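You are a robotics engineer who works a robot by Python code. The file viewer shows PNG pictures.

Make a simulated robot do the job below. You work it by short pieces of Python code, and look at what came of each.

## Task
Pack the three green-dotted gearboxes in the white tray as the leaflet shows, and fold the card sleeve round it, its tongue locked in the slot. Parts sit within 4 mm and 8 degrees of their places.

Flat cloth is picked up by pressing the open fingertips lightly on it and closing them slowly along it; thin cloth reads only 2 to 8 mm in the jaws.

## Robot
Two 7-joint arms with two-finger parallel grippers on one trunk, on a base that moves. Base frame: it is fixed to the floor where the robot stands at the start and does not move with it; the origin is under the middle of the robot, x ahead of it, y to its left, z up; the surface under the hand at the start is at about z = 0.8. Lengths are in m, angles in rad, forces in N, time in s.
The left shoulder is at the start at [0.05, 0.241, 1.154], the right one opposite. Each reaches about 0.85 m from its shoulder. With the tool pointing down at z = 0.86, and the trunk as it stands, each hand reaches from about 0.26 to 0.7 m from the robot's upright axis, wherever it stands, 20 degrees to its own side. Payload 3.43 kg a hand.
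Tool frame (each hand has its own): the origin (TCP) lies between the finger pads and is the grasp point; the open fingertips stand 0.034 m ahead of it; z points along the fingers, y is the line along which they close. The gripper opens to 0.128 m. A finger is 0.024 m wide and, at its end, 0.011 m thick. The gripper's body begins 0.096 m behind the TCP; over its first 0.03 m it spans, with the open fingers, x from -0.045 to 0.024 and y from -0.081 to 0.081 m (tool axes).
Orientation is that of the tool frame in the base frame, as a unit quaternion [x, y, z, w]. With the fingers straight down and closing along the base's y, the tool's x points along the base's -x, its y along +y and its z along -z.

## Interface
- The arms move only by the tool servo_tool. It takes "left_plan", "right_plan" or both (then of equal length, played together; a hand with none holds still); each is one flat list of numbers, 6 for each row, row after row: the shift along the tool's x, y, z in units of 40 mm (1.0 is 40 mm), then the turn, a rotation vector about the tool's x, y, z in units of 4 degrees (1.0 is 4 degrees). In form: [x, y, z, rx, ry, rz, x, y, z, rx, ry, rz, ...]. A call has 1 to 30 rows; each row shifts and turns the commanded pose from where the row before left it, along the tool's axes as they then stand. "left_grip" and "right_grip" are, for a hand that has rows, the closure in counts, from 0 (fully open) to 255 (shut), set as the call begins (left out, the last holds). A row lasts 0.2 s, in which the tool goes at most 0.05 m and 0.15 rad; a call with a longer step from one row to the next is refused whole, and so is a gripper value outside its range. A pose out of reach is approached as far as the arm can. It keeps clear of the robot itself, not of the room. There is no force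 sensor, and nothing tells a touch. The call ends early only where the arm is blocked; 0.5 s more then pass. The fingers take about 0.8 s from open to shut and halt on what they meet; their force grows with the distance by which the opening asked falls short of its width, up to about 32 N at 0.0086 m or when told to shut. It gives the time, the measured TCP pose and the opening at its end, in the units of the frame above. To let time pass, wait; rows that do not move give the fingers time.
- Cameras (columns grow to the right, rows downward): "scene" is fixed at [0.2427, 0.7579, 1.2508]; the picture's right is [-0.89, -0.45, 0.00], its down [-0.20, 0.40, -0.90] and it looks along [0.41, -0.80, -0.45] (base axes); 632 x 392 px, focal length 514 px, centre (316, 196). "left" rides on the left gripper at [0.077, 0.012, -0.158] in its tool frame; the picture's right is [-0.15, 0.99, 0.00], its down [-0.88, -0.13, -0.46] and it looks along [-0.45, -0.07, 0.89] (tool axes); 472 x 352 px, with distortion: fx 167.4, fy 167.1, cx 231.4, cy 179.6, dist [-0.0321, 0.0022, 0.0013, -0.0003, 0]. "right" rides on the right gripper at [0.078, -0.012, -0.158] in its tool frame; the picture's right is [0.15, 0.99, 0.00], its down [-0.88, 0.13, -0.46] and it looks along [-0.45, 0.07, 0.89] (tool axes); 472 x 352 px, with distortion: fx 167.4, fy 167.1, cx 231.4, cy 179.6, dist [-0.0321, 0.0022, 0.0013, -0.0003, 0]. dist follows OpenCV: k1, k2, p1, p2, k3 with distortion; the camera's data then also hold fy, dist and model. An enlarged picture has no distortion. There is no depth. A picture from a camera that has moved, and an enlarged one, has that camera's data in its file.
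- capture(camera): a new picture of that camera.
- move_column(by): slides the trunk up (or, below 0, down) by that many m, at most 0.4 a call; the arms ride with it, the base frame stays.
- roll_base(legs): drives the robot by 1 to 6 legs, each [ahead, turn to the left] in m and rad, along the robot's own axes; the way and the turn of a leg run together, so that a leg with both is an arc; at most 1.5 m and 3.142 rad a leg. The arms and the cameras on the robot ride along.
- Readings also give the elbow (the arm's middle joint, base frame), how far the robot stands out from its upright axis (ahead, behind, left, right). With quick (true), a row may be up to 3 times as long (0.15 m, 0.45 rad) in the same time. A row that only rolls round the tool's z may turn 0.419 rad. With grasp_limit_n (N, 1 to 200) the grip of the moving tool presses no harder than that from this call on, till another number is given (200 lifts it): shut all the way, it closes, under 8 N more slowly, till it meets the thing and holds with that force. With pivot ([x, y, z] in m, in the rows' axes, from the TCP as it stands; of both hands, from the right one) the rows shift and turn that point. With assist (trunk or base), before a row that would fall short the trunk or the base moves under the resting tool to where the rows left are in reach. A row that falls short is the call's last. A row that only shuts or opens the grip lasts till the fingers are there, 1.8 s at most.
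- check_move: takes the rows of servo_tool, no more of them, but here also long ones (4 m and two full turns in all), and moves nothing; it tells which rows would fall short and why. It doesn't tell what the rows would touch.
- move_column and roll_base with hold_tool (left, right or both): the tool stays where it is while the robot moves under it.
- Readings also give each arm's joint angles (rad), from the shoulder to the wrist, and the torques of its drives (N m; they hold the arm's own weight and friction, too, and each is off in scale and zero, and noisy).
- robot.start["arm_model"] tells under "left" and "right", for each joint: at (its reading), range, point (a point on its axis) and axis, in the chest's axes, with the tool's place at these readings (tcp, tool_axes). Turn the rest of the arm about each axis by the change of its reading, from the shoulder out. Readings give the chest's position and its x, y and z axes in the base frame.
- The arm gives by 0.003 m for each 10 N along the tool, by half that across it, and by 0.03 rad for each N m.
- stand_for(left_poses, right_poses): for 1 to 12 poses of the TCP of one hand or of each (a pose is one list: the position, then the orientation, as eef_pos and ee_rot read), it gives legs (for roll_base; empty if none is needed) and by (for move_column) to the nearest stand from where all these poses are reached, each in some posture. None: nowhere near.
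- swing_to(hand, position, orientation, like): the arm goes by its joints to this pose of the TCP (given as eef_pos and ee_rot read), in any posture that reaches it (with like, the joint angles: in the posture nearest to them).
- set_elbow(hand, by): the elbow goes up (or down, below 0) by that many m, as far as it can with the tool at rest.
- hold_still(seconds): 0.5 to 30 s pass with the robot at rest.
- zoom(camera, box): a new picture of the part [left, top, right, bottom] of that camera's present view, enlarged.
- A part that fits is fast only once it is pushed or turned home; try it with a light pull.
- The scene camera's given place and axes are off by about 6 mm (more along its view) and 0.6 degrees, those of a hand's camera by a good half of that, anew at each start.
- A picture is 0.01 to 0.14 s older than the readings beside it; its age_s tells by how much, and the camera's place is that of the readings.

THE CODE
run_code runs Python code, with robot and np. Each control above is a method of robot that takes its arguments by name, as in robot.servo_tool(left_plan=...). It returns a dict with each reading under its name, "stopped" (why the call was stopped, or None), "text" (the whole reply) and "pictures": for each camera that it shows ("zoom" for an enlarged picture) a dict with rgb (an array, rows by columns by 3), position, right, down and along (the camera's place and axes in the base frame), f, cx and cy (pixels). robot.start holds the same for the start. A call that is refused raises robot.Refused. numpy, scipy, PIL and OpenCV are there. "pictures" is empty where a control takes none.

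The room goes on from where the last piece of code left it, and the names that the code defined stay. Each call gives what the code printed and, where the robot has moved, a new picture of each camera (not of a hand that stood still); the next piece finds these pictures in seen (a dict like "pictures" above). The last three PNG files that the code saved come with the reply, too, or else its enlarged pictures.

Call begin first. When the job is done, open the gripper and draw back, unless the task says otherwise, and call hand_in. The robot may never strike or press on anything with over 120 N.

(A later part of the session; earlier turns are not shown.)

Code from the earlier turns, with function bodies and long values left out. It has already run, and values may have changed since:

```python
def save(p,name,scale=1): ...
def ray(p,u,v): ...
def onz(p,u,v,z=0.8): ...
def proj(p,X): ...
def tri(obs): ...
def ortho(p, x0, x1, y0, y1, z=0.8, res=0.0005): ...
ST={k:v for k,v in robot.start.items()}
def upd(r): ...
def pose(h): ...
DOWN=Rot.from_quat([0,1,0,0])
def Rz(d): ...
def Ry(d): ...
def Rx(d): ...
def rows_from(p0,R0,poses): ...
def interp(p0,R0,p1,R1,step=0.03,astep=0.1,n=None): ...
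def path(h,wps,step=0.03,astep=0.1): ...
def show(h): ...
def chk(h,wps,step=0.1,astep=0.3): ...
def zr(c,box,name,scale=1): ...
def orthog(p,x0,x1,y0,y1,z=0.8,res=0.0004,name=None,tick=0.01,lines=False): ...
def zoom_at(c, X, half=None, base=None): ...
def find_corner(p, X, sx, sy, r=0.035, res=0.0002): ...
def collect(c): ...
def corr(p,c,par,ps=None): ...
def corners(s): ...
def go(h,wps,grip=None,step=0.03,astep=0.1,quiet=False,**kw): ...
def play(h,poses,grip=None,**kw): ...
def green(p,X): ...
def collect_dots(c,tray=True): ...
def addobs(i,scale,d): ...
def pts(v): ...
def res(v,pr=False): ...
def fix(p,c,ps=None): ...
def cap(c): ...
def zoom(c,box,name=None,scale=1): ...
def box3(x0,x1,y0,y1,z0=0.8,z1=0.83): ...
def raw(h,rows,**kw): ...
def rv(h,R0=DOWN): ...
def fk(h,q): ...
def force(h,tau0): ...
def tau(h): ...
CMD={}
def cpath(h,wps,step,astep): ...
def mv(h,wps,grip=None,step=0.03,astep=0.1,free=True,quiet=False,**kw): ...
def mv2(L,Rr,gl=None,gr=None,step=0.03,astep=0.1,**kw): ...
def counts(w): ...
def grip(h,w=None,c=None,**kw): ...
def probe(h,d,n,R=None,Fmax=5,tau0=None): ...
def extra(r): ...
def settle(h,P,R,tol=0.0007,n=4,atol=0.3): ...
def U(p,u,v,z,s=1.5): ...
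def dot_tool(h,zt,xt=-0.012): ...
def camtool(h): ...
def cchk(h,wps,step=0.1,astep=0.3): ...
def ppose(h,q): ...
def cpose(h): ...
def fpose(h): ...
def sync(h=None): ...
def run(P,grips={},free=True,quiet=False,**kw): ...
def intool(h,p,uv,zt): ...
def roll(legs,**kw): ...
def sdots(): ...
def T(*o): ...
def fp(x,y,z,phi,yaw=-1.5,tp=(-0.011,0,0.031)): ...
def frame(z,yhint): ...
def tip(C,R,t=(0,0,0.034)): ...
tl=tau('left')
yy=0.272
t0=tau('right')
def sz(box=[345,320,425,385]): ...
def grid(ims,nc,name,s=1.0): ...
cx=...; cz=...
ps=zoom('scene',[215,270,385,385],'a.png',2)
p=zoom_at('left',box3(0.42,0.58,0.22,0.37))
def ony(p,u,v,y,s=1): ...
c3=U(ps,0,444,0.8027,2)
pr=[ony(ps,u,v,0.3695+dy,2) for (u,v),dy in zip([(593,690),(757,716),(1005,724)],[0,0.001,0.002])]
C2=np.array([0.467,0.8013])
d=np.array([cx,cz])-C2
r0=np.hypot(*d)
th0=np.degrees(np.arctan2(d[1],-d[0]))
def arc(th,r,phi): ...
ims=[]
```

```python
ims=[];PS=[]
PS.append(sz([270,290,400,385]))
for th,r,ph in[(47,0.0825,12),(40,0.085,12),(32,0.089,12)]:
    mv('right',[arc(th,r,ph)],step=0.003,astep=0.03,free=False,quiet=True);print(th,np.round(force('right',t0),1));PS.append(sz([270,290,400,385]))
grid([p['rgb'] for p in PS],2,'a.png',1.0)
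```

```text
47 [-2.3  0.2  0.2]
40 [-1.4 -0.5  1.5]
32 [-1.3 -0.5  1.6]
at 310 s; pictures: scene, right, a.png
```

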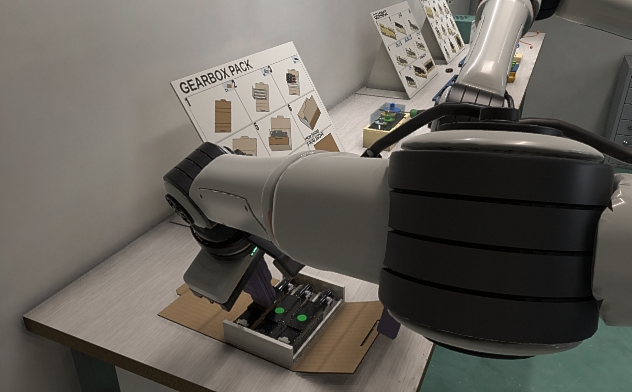

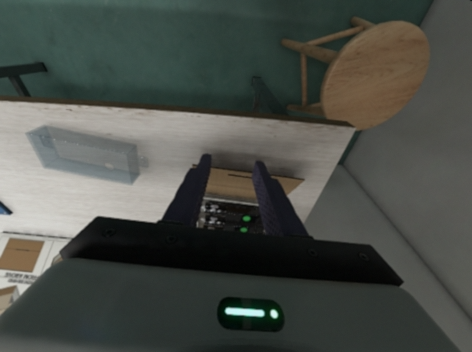

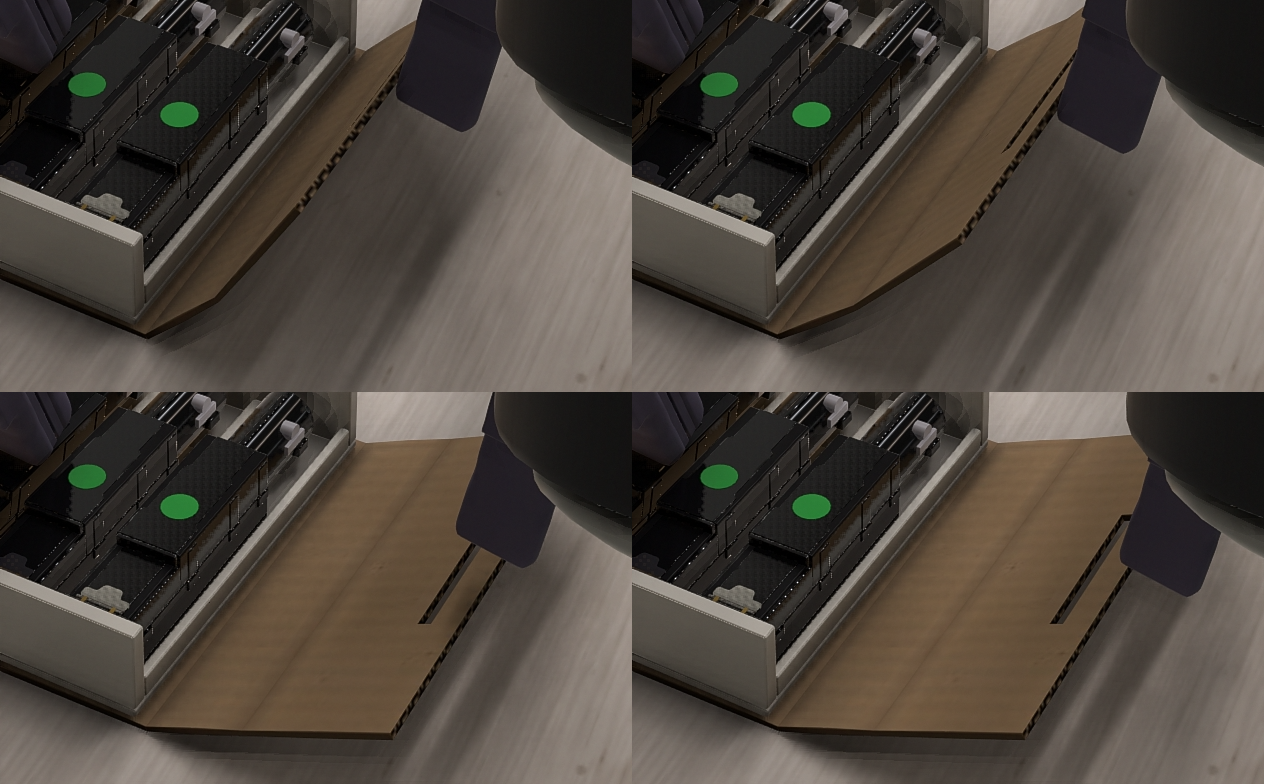

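```python
def prof(p,pts,y0,s=1,sgn=-1):
    pr=[ony(p,u,v,y0,s) for u,v in pts]
    print([tuple(np.round(a[[0,2]],4)) for a in pr])
    print([(round(float(np.hypot((b-a)[0],(b-a)[2])),4),round(float(np.degrees(np.arctan2((b-a)[2],sgn*(b-a)[0]))),1)) for a,b in zip(pr[:-1],pr[1:])])
prof(PS[0],[(146,333),(214,297),(297,206)],0.3705)
prof(PS[1],[(146,333),(852-632,303),(958-632,236)],0.3705)
prof(PS[3],[(146,333),(875-632,729-392),(1024-632,733-392)],0.3705)
```

```text
[(np.float64(0.4692), np.float64(0.8053)), (np.float64(0.447), np.float64(0.8289)), (np.float64(0.422), np.float64(0.872))]
[(0.0324, 46.7), (0.0498, 59.9)]
[(np.float64(0.4692), np.float64(0.8053)), (np.float64(0.4451), np.float64(0.8275)), (np.float64(0.4133), np.float64(0.8652))]
[(0.0328, 42.6), (0.0493, 49.9)]
[(np.float64(0.4692), np.float64(0.8053)), (np.float64(0.4379), np.float64(0.8181)), (np.float64(0.3932), np.float64(0.837))]
[(0.0338, 22.1), (0.0485, 22.9)]
at 310 s; pictures: none, as the robot has not moved
```

```python
def fp2(x,y,z,phi,lean=0,yaw=-1.5,tp=(-0.011,0,0.034)):
    # lean>0: the hand's body leans to +y
    R=Rz(yaw)*Rx(-lean)*Ry(-phi)*DOWN;return (np.array([x,y,z])-R.apply(tp),R)
C2=np.array([0.467,0.8013]);C1=C2+[0.001,0.0345]
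def wallp(th,phi=8,r=0.0845,ov=0.014):
    # flap's edge on the finger's face, ov above the finger's end
    t=np.radians(th);return fp(C2[0]-r*np.cos(t)-0.001,yy,C2[1]+r*np.sin(t),phi,tp=(-0.011,0,0.034-ov))
def flapp(a,phi,lean=0,y=None,r=0.033,off=0.0014):
    t=np.radians(a);q=C1+r*np.array([-np.cos(t),np.sin(t)])+off*np.array([-np.sin(t),-np.cos(t)])
    return fp2(q[0],yy if y is None else y,q[1],phi,lean)
W=[fp(0.378,yy,0.85,8,tp=(-0.011,0,0.02)),fp(0.380,yy,0.836,8,tp=(-0.011,0,0.02))]+[wallp(t) for t in(25,35,45,55,65,75,85)]+[flapp(a,8) for a in(100,110,120,135)]+[flapp(a,p) for a,p in((150,5),(165,2),(180,0))]
cchk('right',W)
```

```text
every row is in reach
at 310 s; pictures: scene
```

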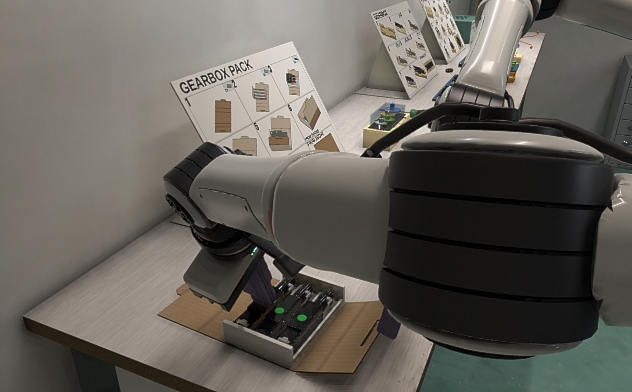

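```python
from scipy.spatial import cKDTree
def boxpts(lo,hi,d=0.008):
    g=[np.linspace(a,b,max(2,int(np.ceil((b-a)/d))+1)) for a,b in zip(lo,hi)]
    X=np.stack(np.meshgrid(*g,indexing='ij'),-1).reshape(-1,3)
    m=np.any(np.isclose(X,lo)|np.isclose(X,hi),1);return X[m]
def handpts(h,w):
    s=1 if h=='left' else -1
    L=[boxpts([-0.012,w/2,0],[0.012,w/2+0.011,0.034],0.004),boxpts([-0.012,-w/2-0.011,0],[0.012,-w/2,0.034],0.004),
       boxpts([-0.013,w/2,-0.096],[0.013,w/2+0.017,0]),boxpts([-0.013,-w/2-0.017,-0.096],[0.013,-w/2,0]),
       boxpts([-0.046,-0.083,-0.165],[0.027,0.083,-0.096]),boxpts([0.04,s*0.012-0.025,-0.21],[0.108,s*0.012+0.025,-0.145])]
    a=np.linspace(0,2*np.pi,30);L+=[np.stack([0.05*np.cos(a),0.05*np.sin(a),np.full(30,z)],1) for z in np.arange(-0.29,-0.16,0.01)]
    return np.vstack(L)
def clear(PL,PR,wl=0,wr=0):
    A=PL[0]+PL[1].apply(handpts('left',wl));B=PR[0]+PR[1].apply(handpts('right',wr))
    return round(float(cKDTree(A).query(B)[0].min()),3)
PLn=fpose('left')
print([clear(PLn,w,0,0.05) for w in W])
for lean,y in((-20,0.262),(-28,0.262)):
    print(lean,[clear(PLn,flapp(a,p,lean,y),0,0.0) for a,p in((85,8),(100,8),(120,8),(135,8),(150,5),(165,2),(180,0))])
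```

```text
[0.035, 0.035, 0.029, 0.026, 0.026, 0.026, 0.028, 0.029, 0.019, 0.008, 0.003, 0.001, 0.001, 0.001, 0.001, 0.001]
-20 [0.026, 0.022, 0.018, 0.015, 0.01, 0.005, 0.002]
-28 [0.044, 0.041, 0.038, 0.035, 0.03, 0.025, 0.022]
at 310 s; pictures: none, as the robot has not moved
```

```python
LN=-28;YC=0.268
def wallp(th,phi=8,r=0.0845,ov=0.014):
    t=np.radians(th);return fp2(C2[0]-r*np.cos(t)-0.001,YC,C2[1]+r*np.sin(t),phi,LN,tp=(-0.011,-0.004,0.034-ov))
def flapp(a,phi,r=0.033,off=0.0014,lean=None,y=None):
    t=np.radians(a);q=C1+r*np.array([-np.cos(t),np.sin(t)])+off*np.array([-np.sin(t),-np.cos(t)])
    return fp2(q[0],YC if y is None else y,q[1],phi,LN if lean is None else lean,tp=(-0.011,-0.008,0.034))
print([clear(PLn,flapp(a,p),0,0.0) for a,p in((85,8),(100,8),(120,8),(135,8),(150,5),(165,2),(180,0))])
st=fp2(0.378,YC,0.836,8,LN,tp=(-0.011,-0.004,0.02))
mv('right',[fp(0.376,yy,0.85,10),(st[0]+[0,0,0.015],st[1]),st],grip=255,step=0.01,astep=0.08)
t0=tau('right');ims=[]
for ths in([24,28,32,36,40],[45,50,55,60],[65,70,75],[80,84,88]):
    mv('right',[wallp(t) for t in ths],step=0.003,free=False,quiet=True);print(ths[-1],np.round(force('right',t0),1),np.round(force('left',tl),1),sdots());ims.append(sz([215,260,405,382]))
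grid([p['rgb'] for p in ims],2,'a.png',1)
```

```text
[0.035, 0.032, 0.029, 0.025, 0.02, 0.015, 0.01]
right at [0.3655 0.2636 0.854 ] err eef [ 1.  -0.2  0.8] cam [ 1.5  0.6 -0.5] deg [-0.1  0.   0. ] grip 0.0 t 312.9
40 [-1.8  0.2 -0.4] [ 5.1  0.1 11.5] [array([0.5242, 0.3093]), array([0.4912, 0.3088])]
60 [-1.6  1.7 -1.3] [ 5.1  0.1 11.8] [array([0.5242, 0.3093]), array([0.4912, 0.3088])]
75 [-1.1  0.7 -1.3] [ 5.1 -0.  12. ] [array([0.5242, 0.3093]), array([0.4912, 0.3088])]
88 [-0.8  1.4 -2.5] [ 5.3  0.1 11.3] [array([0.5242, 0.3093])]
at 322 s; pictures: scene, right, a.png
```

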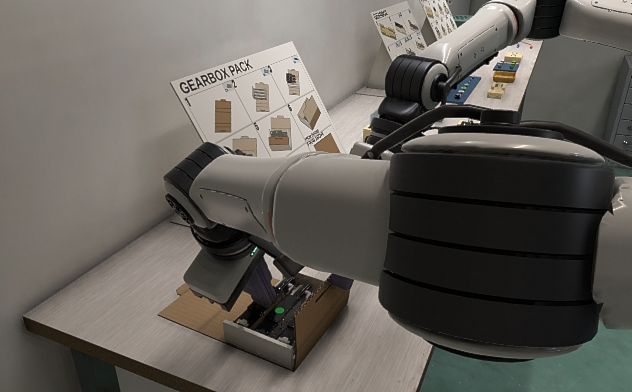

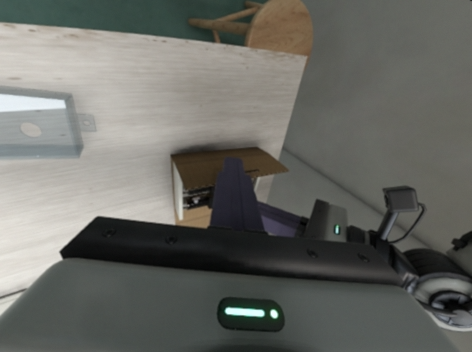

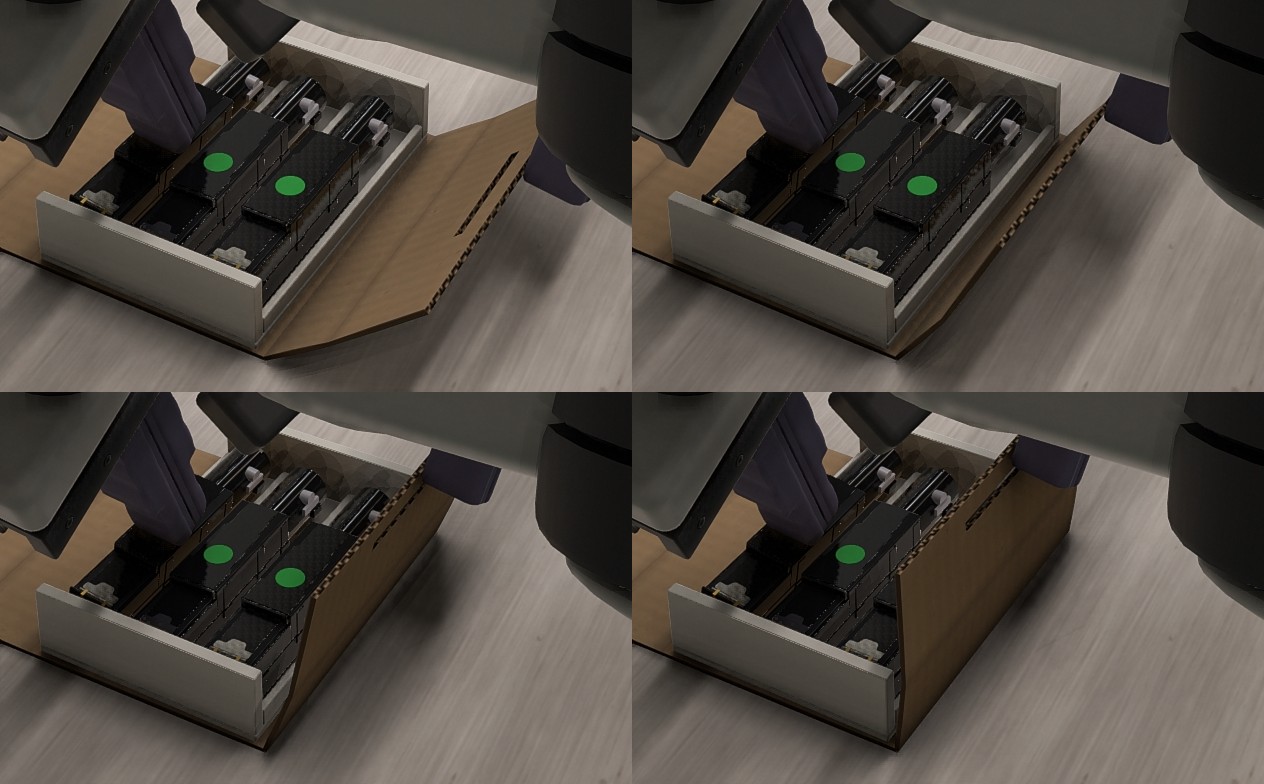

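```python
ims=[]
def fl(a):
    t=(a-90)/90;return flapp(a,8*(1-t),r=0.0315,lean=-28-4*t,y=0.264)
print([clear(PLn,fl(a)) for a in(90,120,150,180)])
for aa in([93,97,102,108],[114,120,126,132],[138,144,150,156],[162,167,172]):
    mv('right',[fl(a) for a in aa],step=0.003,free=False,quiet=True);print(aa[-1],np.round(force('right',t0),1),np.round(force('left',tl),1),sdots());ims.append(sz([215,260,405,382]))
grid([p['rgb'] for p in ims],2,'a.png',1)
```

```text
[0.037, 0.034, 0.03, 0.025]
108 [-0.8  2.1  0.6] [ 5.5 -0.1 11.2] [array([0.5242, 0.3093])]
132 [-1.1  2.2  2.2] [ 5.7 -0.1 11.3] []
156 [1.2 2.  1.5] [ 5.5 -0.2 11. ] []
172 [ 3.4  2.3 -0.1] [ 5.3 -0.3 11.7] []
at 329 s; pictures: scene, right, a.png
```

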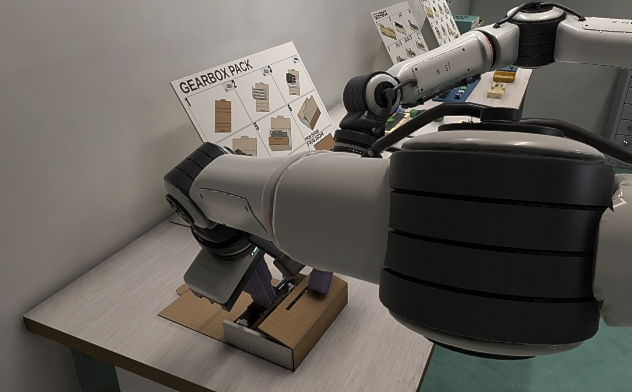

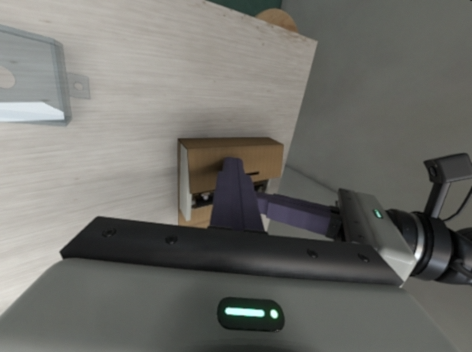

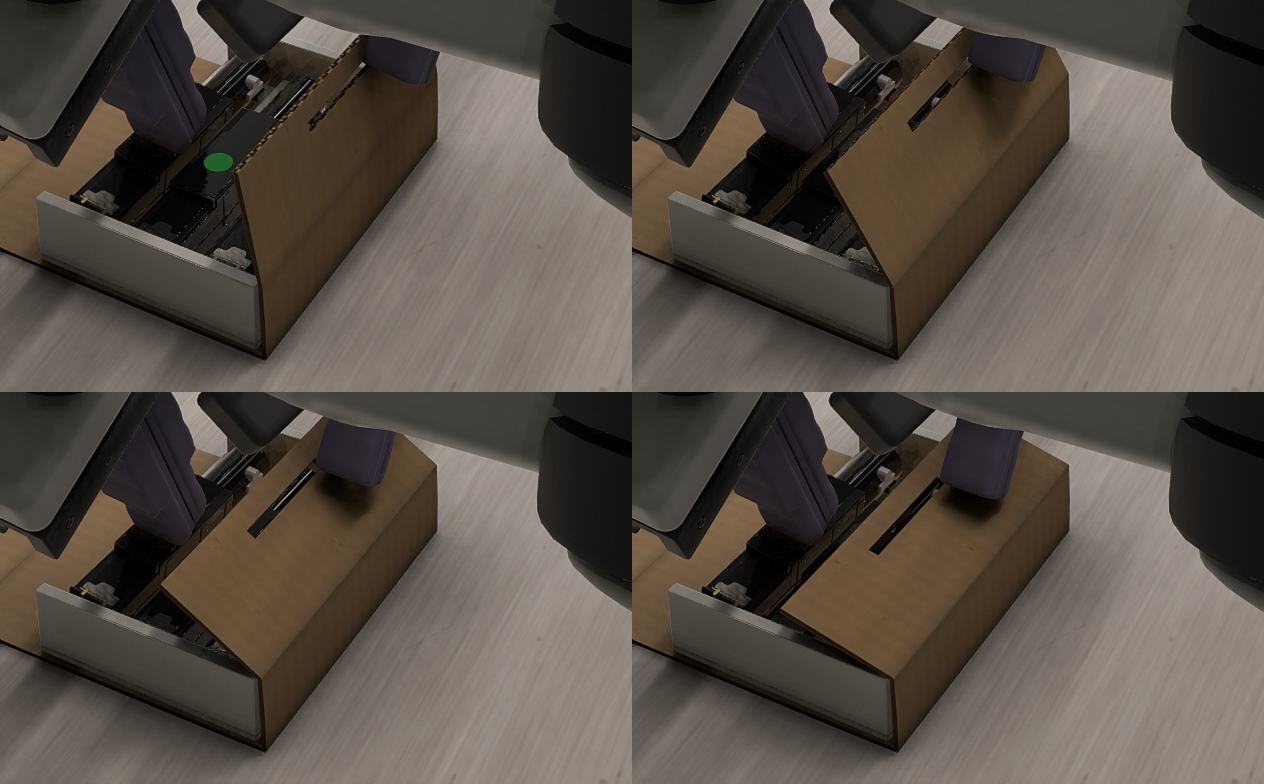

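```python
t0=tau('right');PS=[]
e=fl(180)
mv('right',[fl(176),e],step=0.002,free=False);print(force('right',t0))
probe('right',[0,0,-0.001],6,Fmax=4,tau0=t0)
PS.append(sz([215,280,365,382]))
upd(robot.hold_still(seconds=2))
mv('right',[fl(a) for a in(175,165,155,145,135,125)]+[(fl(125)[0]+[-0.015,0,0.005],None),(fl(125)[0]+[-0.045,0,0.01],None)],step=0.004,free=False)
PS.append(sz([215,280,365,382]))
upd(robot.hold_still(seconds=3))
PS.append(sz([215,280,365,382]))
save(PS[0],'a.png',1.5);save(PS[1],'b.png',1.5);save(PS[2],'c.png',1.5)
```

```text
right at [0.4891 0.2504 0.8727] err eef [-0.2 -2.9  2. ] cam [ 1.5 -2.5  2.6] deg [-0.1 -0.4 -0.2] grip 0.0 t 330.1
[-0.3782 -0.8155  0.4594]
cmd [0.4882 0.2531 0.8693] err [ 2.  -1.3  2.3] F [-0.4 -1.   0.8]
cmd [0.4882 0.2531 0.8683] err [ 1.1 -1.5  2.5] F [-0.6 -0.8  0.9]
cmd [0.4882 0.2531 0.8673] err [ 2.1 -1.6  3. ] F [-0.7 -1.4  2.8]
cmd [0.4882 0.2531 0.8663] err [ 2.  -1.6  3.8] F [-0.4 -1.1  2. ]
cmd [0.4882 0.2531 0.8653] err [-0.  -2.1  4.3] F [-0.6 -0.5  2.3]
cmd [0.4882 0.2531 0.8643] err [-0.  -2.1  5.1] F [-1.5 -2.   4.8]
right at [0.4263 0.253  0.9043] err eef [ 0.1 -2.4  0.6] cam [ 0.7 -2.  -1.3] deg [-0.1  0.3  0.1] grip 0.0 t 340.2
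at 343 s; pictures: scene, right, a.png, b.png, c.png
```

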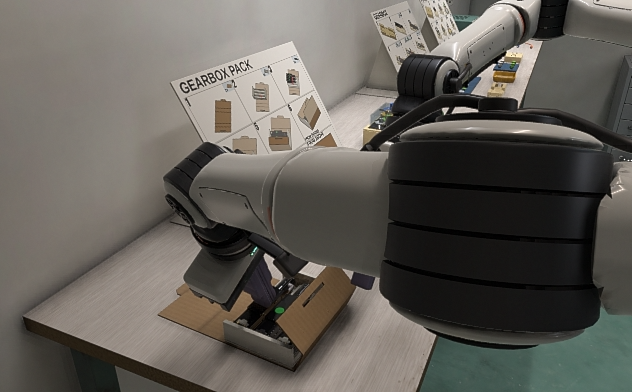

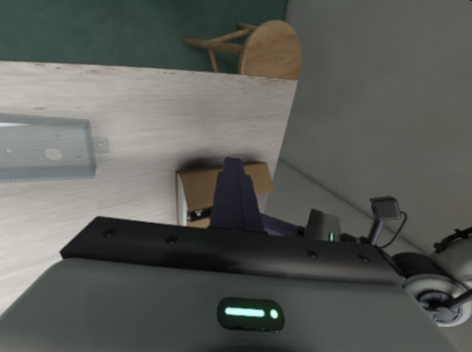

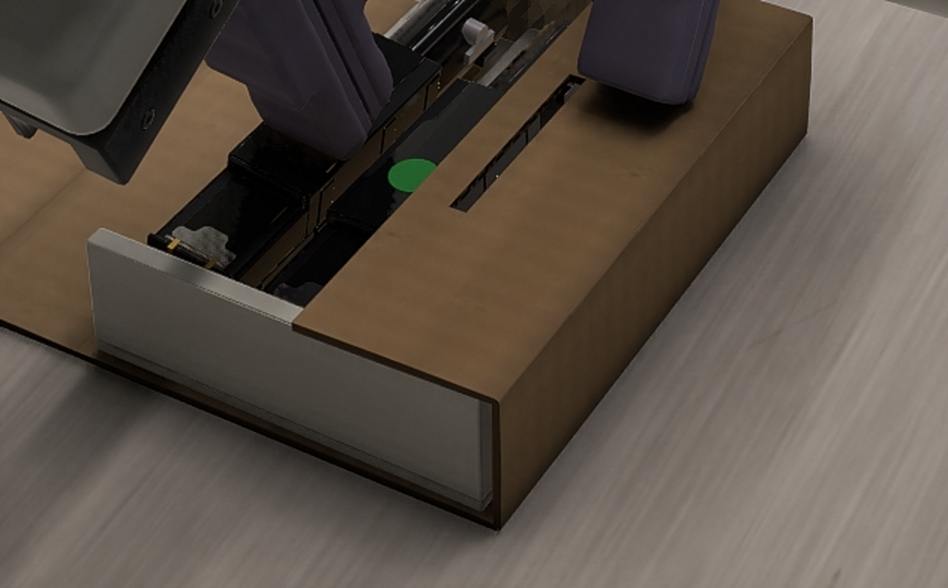

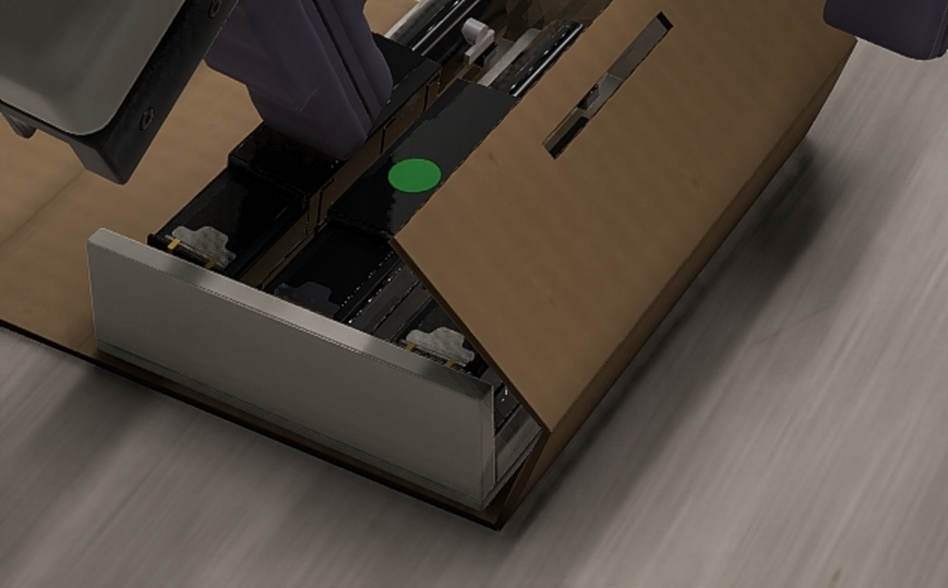

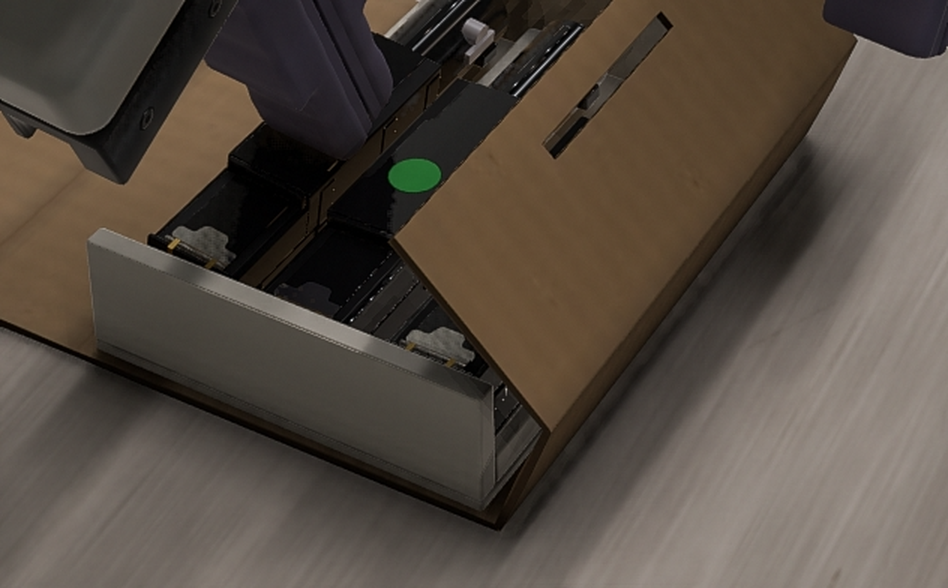

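```python
prof(PS[0],[(497,526),(496,402),(293,326)],0.3705,1.5)
prof(PS[1],[(497,526),(547,431),(391,242)],0.3705,1.5)
print(U(PS[0],497,528,0.8),U(PS[0],0,327,0.8),U(PS[0],806,134,0.8))
for a in[(448,207),(467,212),(570,75),(585,80)]:print(U(PS[0],*a,0.8372))
print([U(PS[0],*a,0.8327) for a in[(88,238),(100,228),(478,392)]])
```

```text
[(np.float64(0.469), np.float64(0.8046)), (np.float64(0.4686), np.float64(0.8383)), (np.float64(0.517), np.float64(0.8386))]
[(0.0337, 89.3), (0.0484, 179.6)]
[(np.float64(0.469), np.float64(0.8046)), (np.float64(0.457), np.float64(0.8356)), (np.float64(0.492), np.float64(0.8703))]
[(0.0333, 68.7), (0.0493, 135.3)]
[0.4711 0.367  0.8   ] [0.6014 0.3649 0.8   ] [0.4664 0.2176 0.8   ]
[0.5082 0.3212 0.8372]
[0.5036 0.3208 0.8372]
[0.5065 0.2668 0.8372]
[0.5025 0.2669 0.8372]
[array([0.5763, 0.3616, 0.8327]), array([0.5759, 0.3576, 0.8327]), array([0.4764, 0.3644, 0.8327])]
at 343 s; pictures: none, as the robot has not moved
```

```python
pl=CMD['left'][0]
mv('left',[(pl+[0,0,0.02],None,0.004),(pl+[-0.01,0.03,0.06],None,0.015),([0.47,0.44,0.98],Rz(10)*DOWN)])
mv('right',[([0.38,0.17,0.97],Rx(15)*DOWN)])
x,y,th=ST['robot x, y, heading']
roll([[0.09,0],[0,-th-0.01]])
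show('left');show('right');print(sdots())
```

```text
left at [0.4705 0.4386 0.98  ] err eef [-0.7 -0.6 -0.3] cam [ 1.1 -1.8  0.2] deg [-0.   0.4  0. ] grip 0.0001 t 346.9
right at [0.38   0.1709 0.9721] err eef [-0.2  0.3  1.7] cam [0.1 1.2 2.3] deg [-0.2  0.1 -0.1] grip 0.0 t 348.8
None [] [0.036, 0.2183, -0.007] [0.595, 0.28, 0.429, 0.477] 350.7
left pos [0.5834 0.39   0.9795] z [-0.0081  0.0017 -1.    ] y [-0.066   0.9978  0.0023] grip 0.0001 t 350.7
right pos [0.4636 0.1324 0.9713] z [ 0.0261  0.2548 -0.9666] y [0.1074 0.9607 0.2561] grip 0.0 t 350.7
[array([0.5521, 0.3072]), array([0.521 , 0.3102])]
at 351 s; pictures: scene, right, left, 869_zoom.png
```

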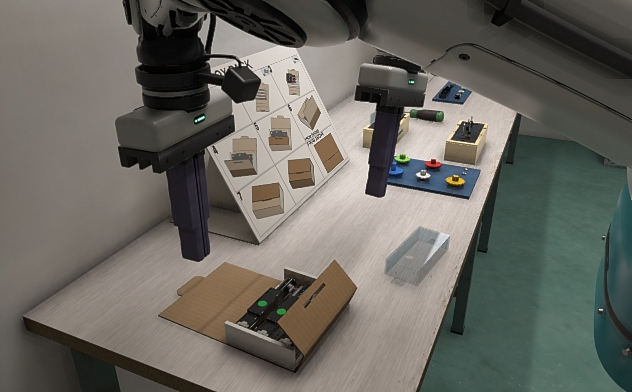

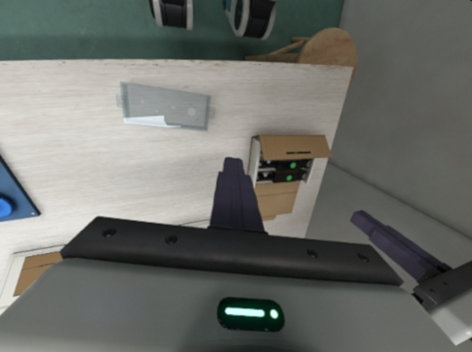

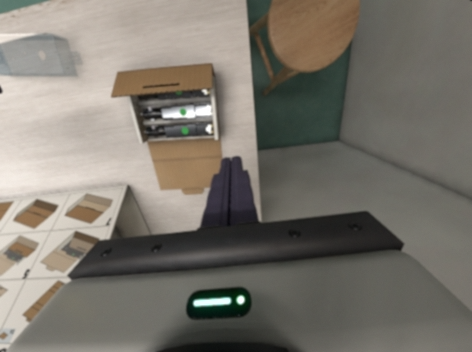

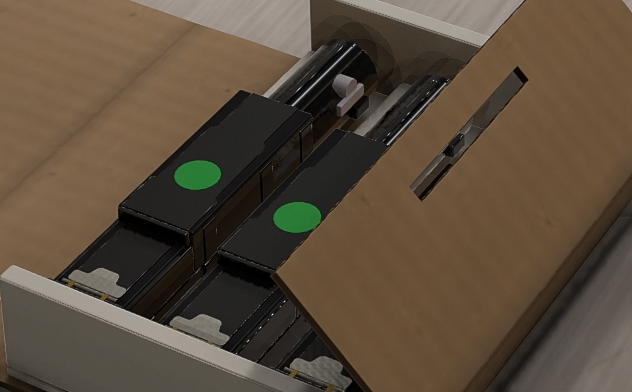

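```python
mv('left',[([0.60,0.29,0.93],DOWN)],grip=counts(0.10))
p=zoom_at('left',box3(0.50,0.72,0.21,0.38,0.8,0.8));orthog(p,0.45,0.73,0.19,0.40,z=0.8027,res=0.0003,name='a.png',tick=0.005)
RD=Rz(-1.5)*DOWN
mv('left',[([0.607,0.289,0.86],RD,0.015),([0.607,0.289,0.841],RD,0.005)])
tl=tau('left')
probe('left',[0,0,-0.0015],10,Fmax=8,tau0=tl)
c=CMD['left'][0].copy();d0=sdots()
mv('left',[(c+[-0.03,0,0],RD)],step=0.004,free=False);print(force('left',tl),d0,sdots())
```

```text
left at [0.6017 0.2896 0.9301] err eef [ 0.9 -0.4 -0.5] cam [ 2.1 -0.4  0.4] deg [-0.2 -0.1 -0. ] grip 0.0993 t 352.2
left at [0.6068 0.288  0.8404] err eef [ 0.5 -1.  -1.3] cam [-0.6 -1.  -0.2] deg [-0.2  0.   0. ] grip 0.0993 t 354.4
cmd [0.6069 0.2886 0.8393] err [ 0.2  0.7 -0.1] F [0.3 0.  0.7]
cmd [0.6069 0.2886 0.8378] err [-0.9  0.6 -0.7] F [ 0.2 -0.1 -0.1]
cmd [0.6069 0.2886 0.8363] err [0.3 0.9 0.5] F [ 1.2 -1.1  1.2]
cmd [0.6069 0.2886 0.8348] err [0.2 1.1 2. ] F [ 0.2 -1.2  3.4]
cmd [0.6069 0.2886 0.8333] err [0.1 1.1 3.4] F [ 0.2 -1.5  4.3]
cmd [0.6069 0.2886 0.8318] err [0.1 1.1 4.8] F [-0.4 -1.2  7.4]
cmd [0.6069 0.2886 0.8303] err [0.1 1.1 6.3] F [-1.  -0.6  8.7]
left at [0.5811 0.2902 0.8371] err eef [3.9 0.9 6.1] cam [4.3 2.  7.2] deg [-0.  -0.8  0.1] grip 0.0995 t 359.3
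[ 6.0978 -0.9843  8.5225] [array([0.5521, 0.3073]), array([0.5209, 0.3102])] [array([0.5292, 0.3088]), array([0.498, 0.312])]
at 359 s; pictures: scene, left, a.png
```

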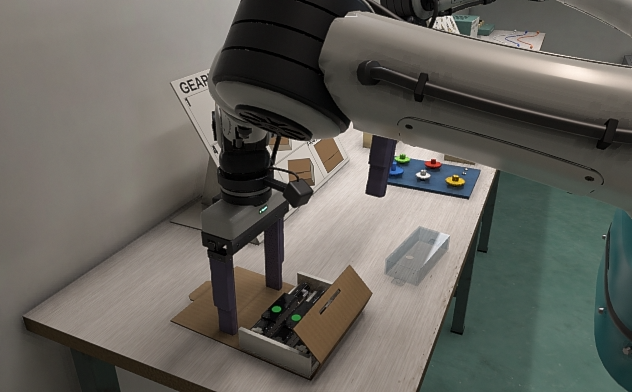

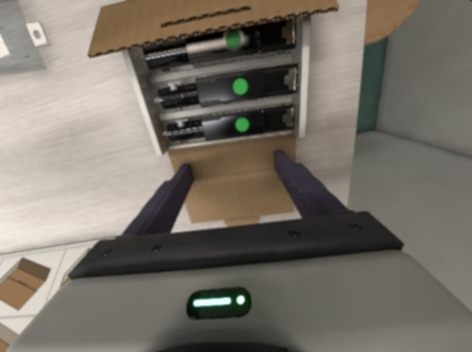

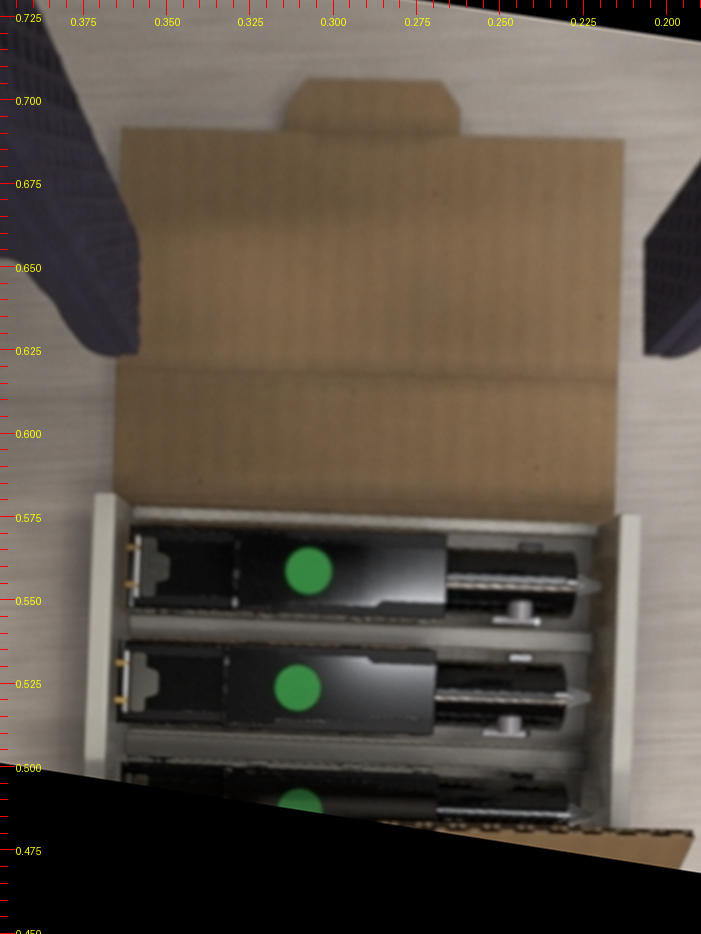

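```python
mv('left',[(c+[-0.097,-0.002,0],Rz(-1.0)*DOWN)],step=0.005,free=False);print(force('left',tl),sdots())
c=CMD['left'][0].copy()
mv('left',[(c+[0.004,0,0.004],None,0.002),(c+[0.004,0,0.02],None,0.005),([0.52,0.29,0.93],DOWN,0.02)],grip=None)
grip('left',0.128)
p=zoom_at('left',box3(0.37,0.64,0.21,0.38,0.8,0.8));orthog(p,0.37,0.64,0.19,0.40,z=0.8027,res=0.0003,name='a.png',tick=0.005)
ps=zoom('scene',[170,250,420,392]);orthog(ps,0.37,0.64,0.19,0.40,z=0.8027,res=0.0003,name='b.png',tick=0.005)
```

```text
left at [0.5117 0.2864 0.8364] err eef [2.3 1.  7.1] cam [ 1.6 -0.9  5.6] deg [-0.  -0.6 -0. ] grip 0.0995 t 362.5
[ 5.8046 -0.5392  7.146 ] [array([0.4647, 0.3063]), array([0.4339, 0.3106])]
left at [0.5198 0.2911 0.93  ] err eef [0.  1.5 0.4] cam [-0.3  0.8 -0.3] deg [ 0.1 -0.  -0. ] grip 0.0993 t 365.2
left grip 0.1282 None
at 366 s; pictures: scene, left, a.png, b.png
```

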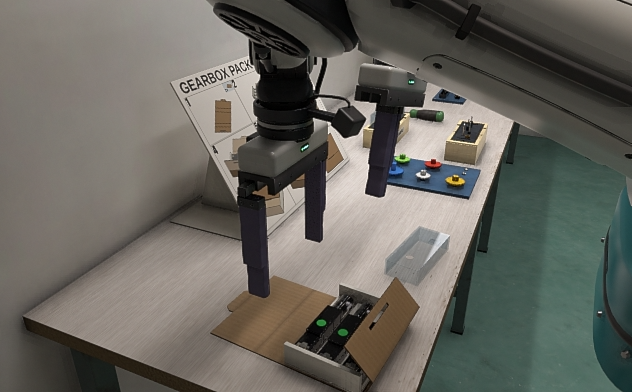

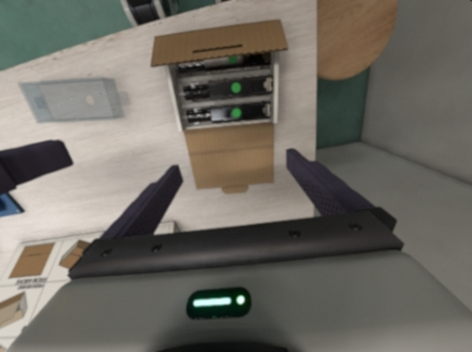

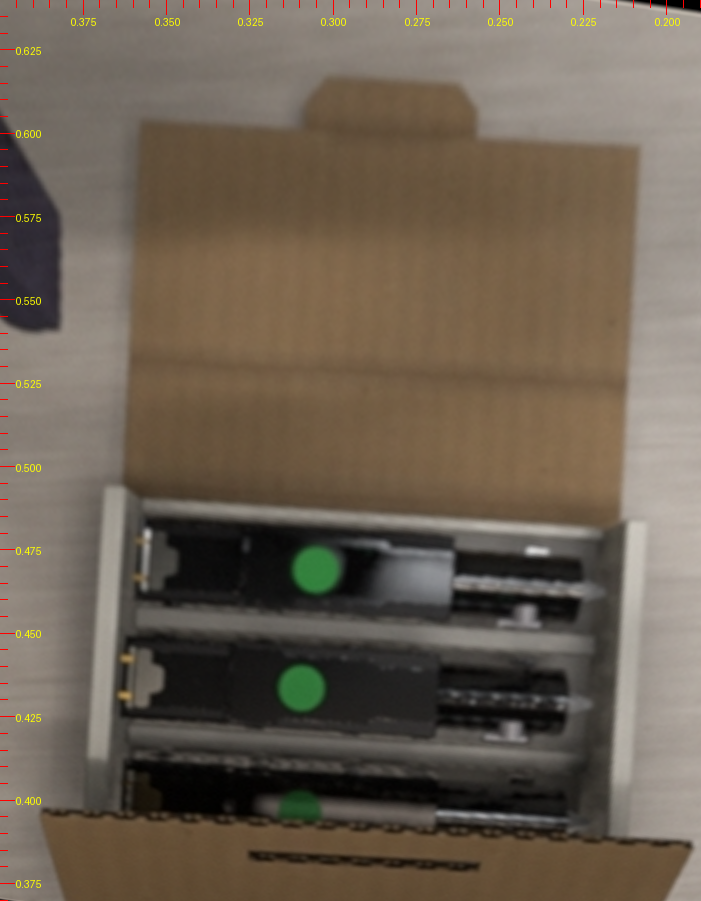

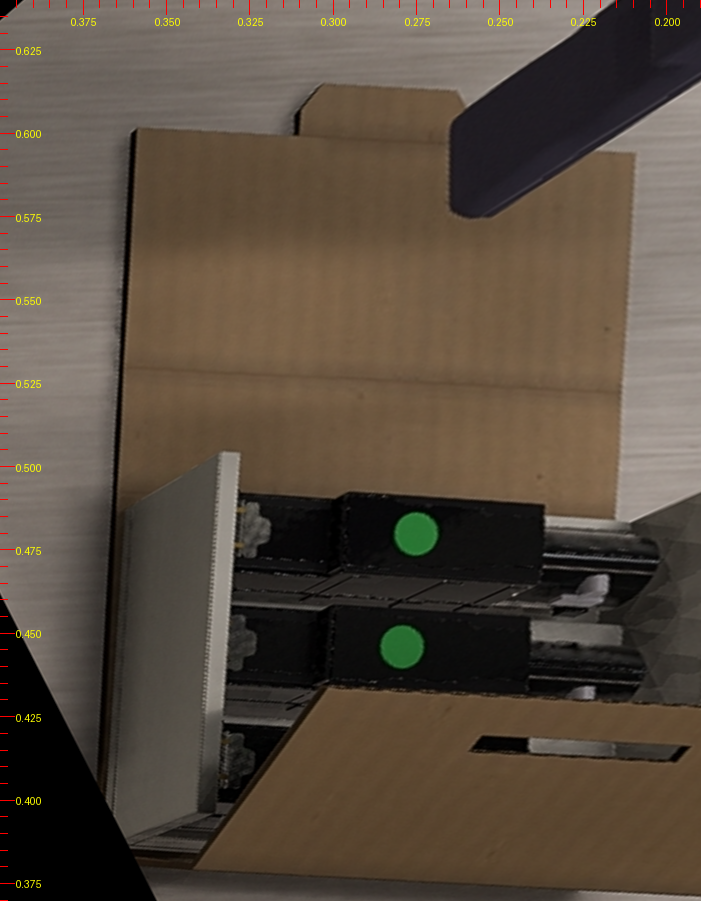

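```python
SO=np.array([0.3805,0.2943,0]);SY=-2.9
HOFF={'left':0.0008,'right':-0.0008}
def SP(s,t,z): return SO+Rz(SY).apply([s,t,0])+[0,0,z]
def hp(h,s,t,z,phi,lean,tp,yaw=0):
    R=Rz(SY)*Rx(-lean)*Ry(-phi)*Rz(yaw)*DOWN;return (SP(s+HOFF[h],t,z)-R.apply(tp),R)
def nearp(u,r=0.030,back=0.0):
    w=np.radians(68.7+21.3*u);a=w+np.radians(66.6+23.4*u)
    q=np.array([0,0.8013])+0.0345*np.array([-np.cos(w),np.sin(w)])+r*np.array([-np.cos(a),np.sin(a)])+(0.0014+back)*np.array([-np.sin(a),-np.cos(a)])
    return hp('right',q[0],-0.033,q[1],0,-30,(-0.011,-0.008,0.034))
mv('left',[([0.60,0.33,0.93],Rz(SY)*DOWN)],grip=255)
W=[(nearp(0,back=0.015)[0]+[0,0,0.03],nearp(0)[1]),nearp(0,back=0.006)]
cchk('right',W+[nearp(1)]);print(clear(fpose('left'),nearp(1)))
mv('right',W,step=0.015)
t0=tau('right')
mv('right',[nearp(u) for u in np.linspace(0,1,9)],step=0.003,free=False);print(force('right',t0))
ps=zoom('scene',[250,270,430,392],'a.png',1.5)
```

```text
left at [0.5985 0.3316 0.9266] err eef [-1.   2.3 -3.5] cam [-0.1  0.1 -3.7] deg [0.  0.2 0.1] grip 0.0962 t 367.1
every row is in reach
0.096
right at [0.3704 0.2519 0.8939] err eef [ 0.3 -0.8  0.2] cam [0.2 0.7 0.9] deg [-0.1 -0.1 -0.3] grip 0.0 t 370.9
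right at [0.3964 0.2507 0.8713] err eef [0.  1.  1.1] cam [-0.2 -0.   0.4] deg [-0.1 -0.1  0.1] grip 0.0 t 374.8
[ 0.6806 -0.3265  0.9464]
at 375 s; pictures: scene, right, left, a.png
```

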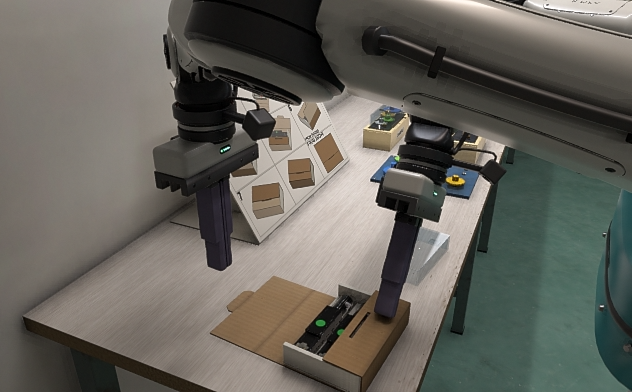

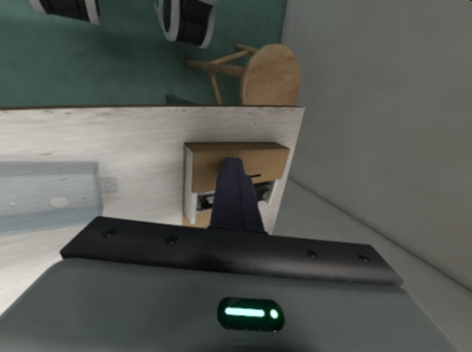

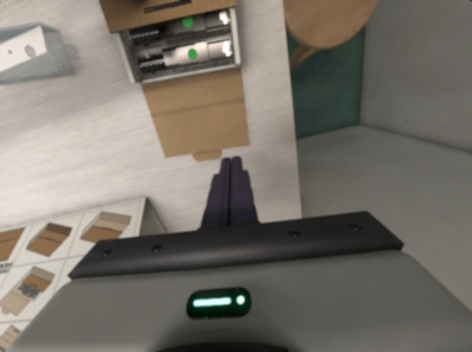

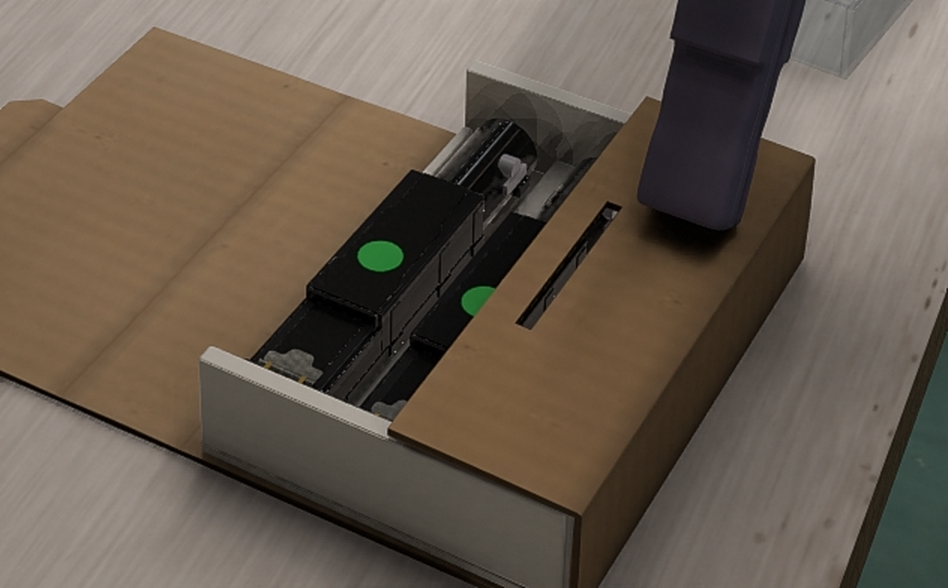

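```python
probe('right',[0,0,-0.002],10,Fmax=15.5,tau0=t0)
def lp(s,z,phi=0,lean=0,t=0,tp=(0.011,0,0.031)): return hp('left',s,t,z,phi,lean,tp)
ST_=0.2353
cchk('left',[lp(ST_+0.006,0.83),lp(ST_+0.006,0.803)])
mv('left',[lp(ST_+0.006,0.84),lp(ST_+0.006,0.811)],step=0.01)
mv('left',[lp(ST_+0.006,0.807)],step=0.002,free=False);tl=tau('left')
probe('left',[0,0,-0.001],9,Fmax=2,tau0=tl)
ps=zoom('scene',[185,270,290,335],'a.png',1.5)
p=zoom_at('left',box3(0.59,0.63,0.25,0.32,0.8,0.8));save(p['rgb'][::-1,::-1].copy(),'b.png',2)
```

```text
cmd [0.3965 0.2504 0.8686] err [-0.4 -1.3  2. ] F [ 0.8 -0.4  3.6]
cmd [0.3965 0.2504 0.8666] err [-0.4 -1.3  3.6] F [-0.  -2.5  8. ]
cmd [0.3965 0.2504 0.8646] err [-0.7  0.2  4.8] F [-0.3 -3.2 10.2]
cmd [0.3965 0.2504 0.8626] err [-0.4 -0.5  5.4] F [-2.  -5.3 15.6]
every row is in reach
left at [0.6317 0.281  0.843 ] err eef [-1.2  0.3  1.3] cam [-1.8 -0.9  0.9] deg [0.2 0.2 0.1] grip 0.0002 t 379.1
left at [0.633  0.2811 0.8397] err eef [0.3 1.3 1.6] cam [-0.6 -1.3  1.8] deg [0.2 0.1 0.1] grip 0.0002 t 380.5
cmd [0.6333 0.2815 0.837 ] err [-0.1 -1.2  1.4] F [ 0.6 -0.1 -0.6]
cmd [0.6333 0.2815 0.836 ] err [ 0.8 -2.4  1.4] F [ 0.4  0.1 -0.2]
cmd [0.6333 0.2815 0.835 ] err [0.  0.8 1.9] F [ 0.3  0.1 -0. ]
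cmd [0.6333 0.2815 0.834 ] err [ 0.7 -0.1  2.4] F [ 0.8 -0.  -0.7]
cmd [0.6333 0.2815 0.833 ] err [ 1.6 -0.5  1.8] F [0.1 0.2 0.3]
cmd [0.6333 0.2815 0.832 ] err [ 2.  -0.3  2.5] F [ 0.4 -0.1  0. ]
cmd [0.6333 0.2815 0.831 ] err [1.5 0.7 2.6] F [ 0.7 -0.2  0.1]
cmd [0.6333 0.2815 0.83  ] err [1.6 0.7 3.6] F [-0.4  1.4  2.6]
at 385 s; pictures: scene, left, a.png, b.png
```

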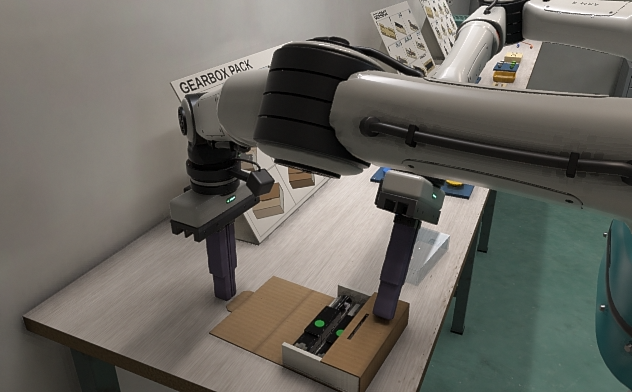

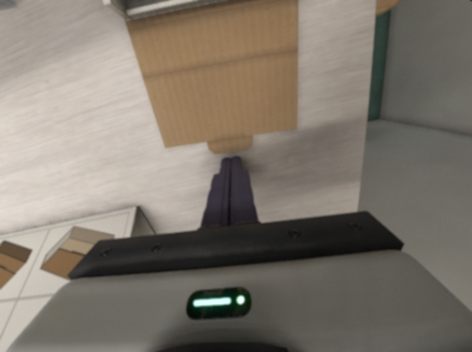

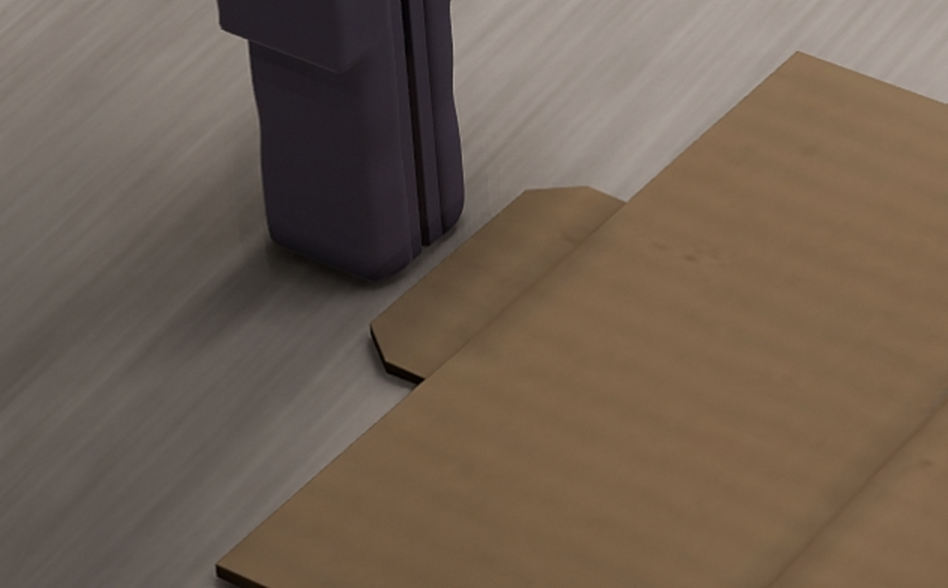

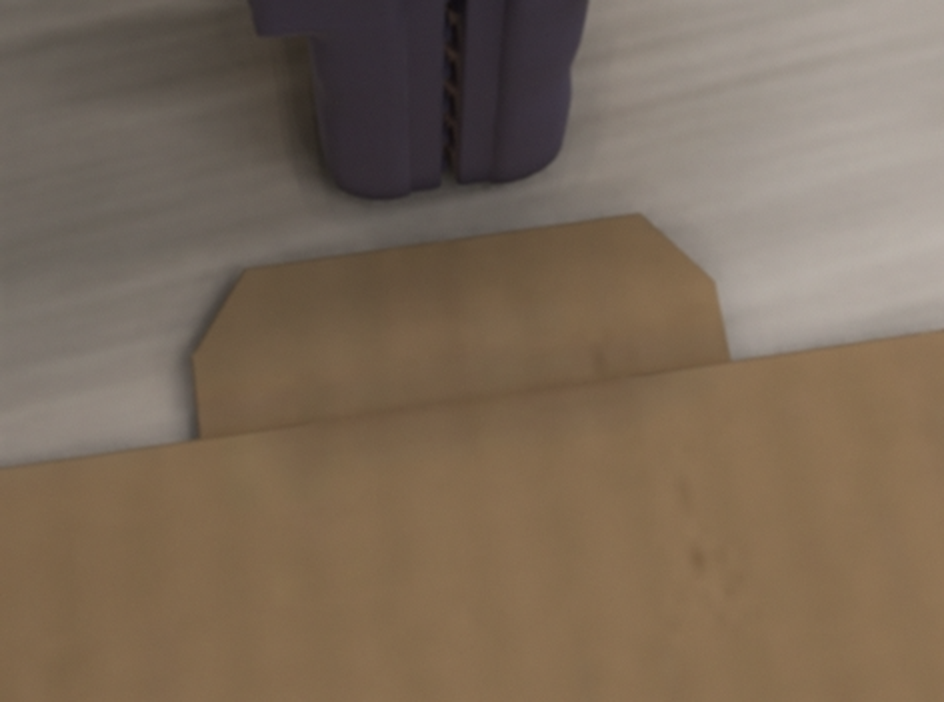

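```python
ux=Rz(SY).apply([1,0,0])
def rel(h,ds,dz,dt=0,**kw):
    return mv(h,[(CMD[h][0]+Rz(SY).apply([ds,dt,0])+[0,0,dz],None)],free=False,quiet=True,**{'step':0.002,**kw})
rel('left',0,0.0005)
B=[185,265,305,340]
ims=[]
for k in range(8):
    rel('left',-0.002,0);F=force('left',tl);print(k,np.round(F,1),np.round((pose('left')[0]-CMD['left'][0])*1000,1),sdots()[:1])
    if F[0]>8:break
ims.append(sz(B))
for k in range(5):
    rel('left',-0.0004,0.0013);F=force('left',tl);print(k,np.round(F,1),np.round((pose('left')[0]-CMD['left'][0])*1000,1));ims.append(sz(B))
grid([p['rgb'] for p in ims],3,'a.png',0.9)
```

```text
0 [2.7 0.6 1.9] [3.  0.5 3.2] [array([0.4663, 0.3085])]
1 [4.4 0.1 2.3] [3.8 0.1 2.8] [array([0.4663, 0.3085])]
2 [ 5.  -0.1  4.4] [ 3.7 -0.3  3.6] [array([0.4663, 0.3085])]
3 [ 4.6 -0.7  2.8] [2.  0.1 3.7] [array([0.4663, 0.3085])]
4 [ 7.1 -2.2  0.5] [3.7 0.1 3.8] [array([0.4663, 0.3085])]
5 [12.  -2.1 -0. ] [6.6 0.9 4.7] [array([0.4662, 0.3086])]
0 [11.7 -1.1 -1.8] [5.4 0.5 2.7]
1 [ 9.4 -0.7 -3.8] [3.8 1.4 1.6]
2 [ 8.8 -0.5 -3.6] [3.4 3.  1.5]
3 [ 8.8 -0.5 -3.2] [3.  1.9 1.5]
4 [ 8.4 -0.4 -2.4] [3.9 0.9 0.9]
at 392 s; pictures: scene, left, a.png
```

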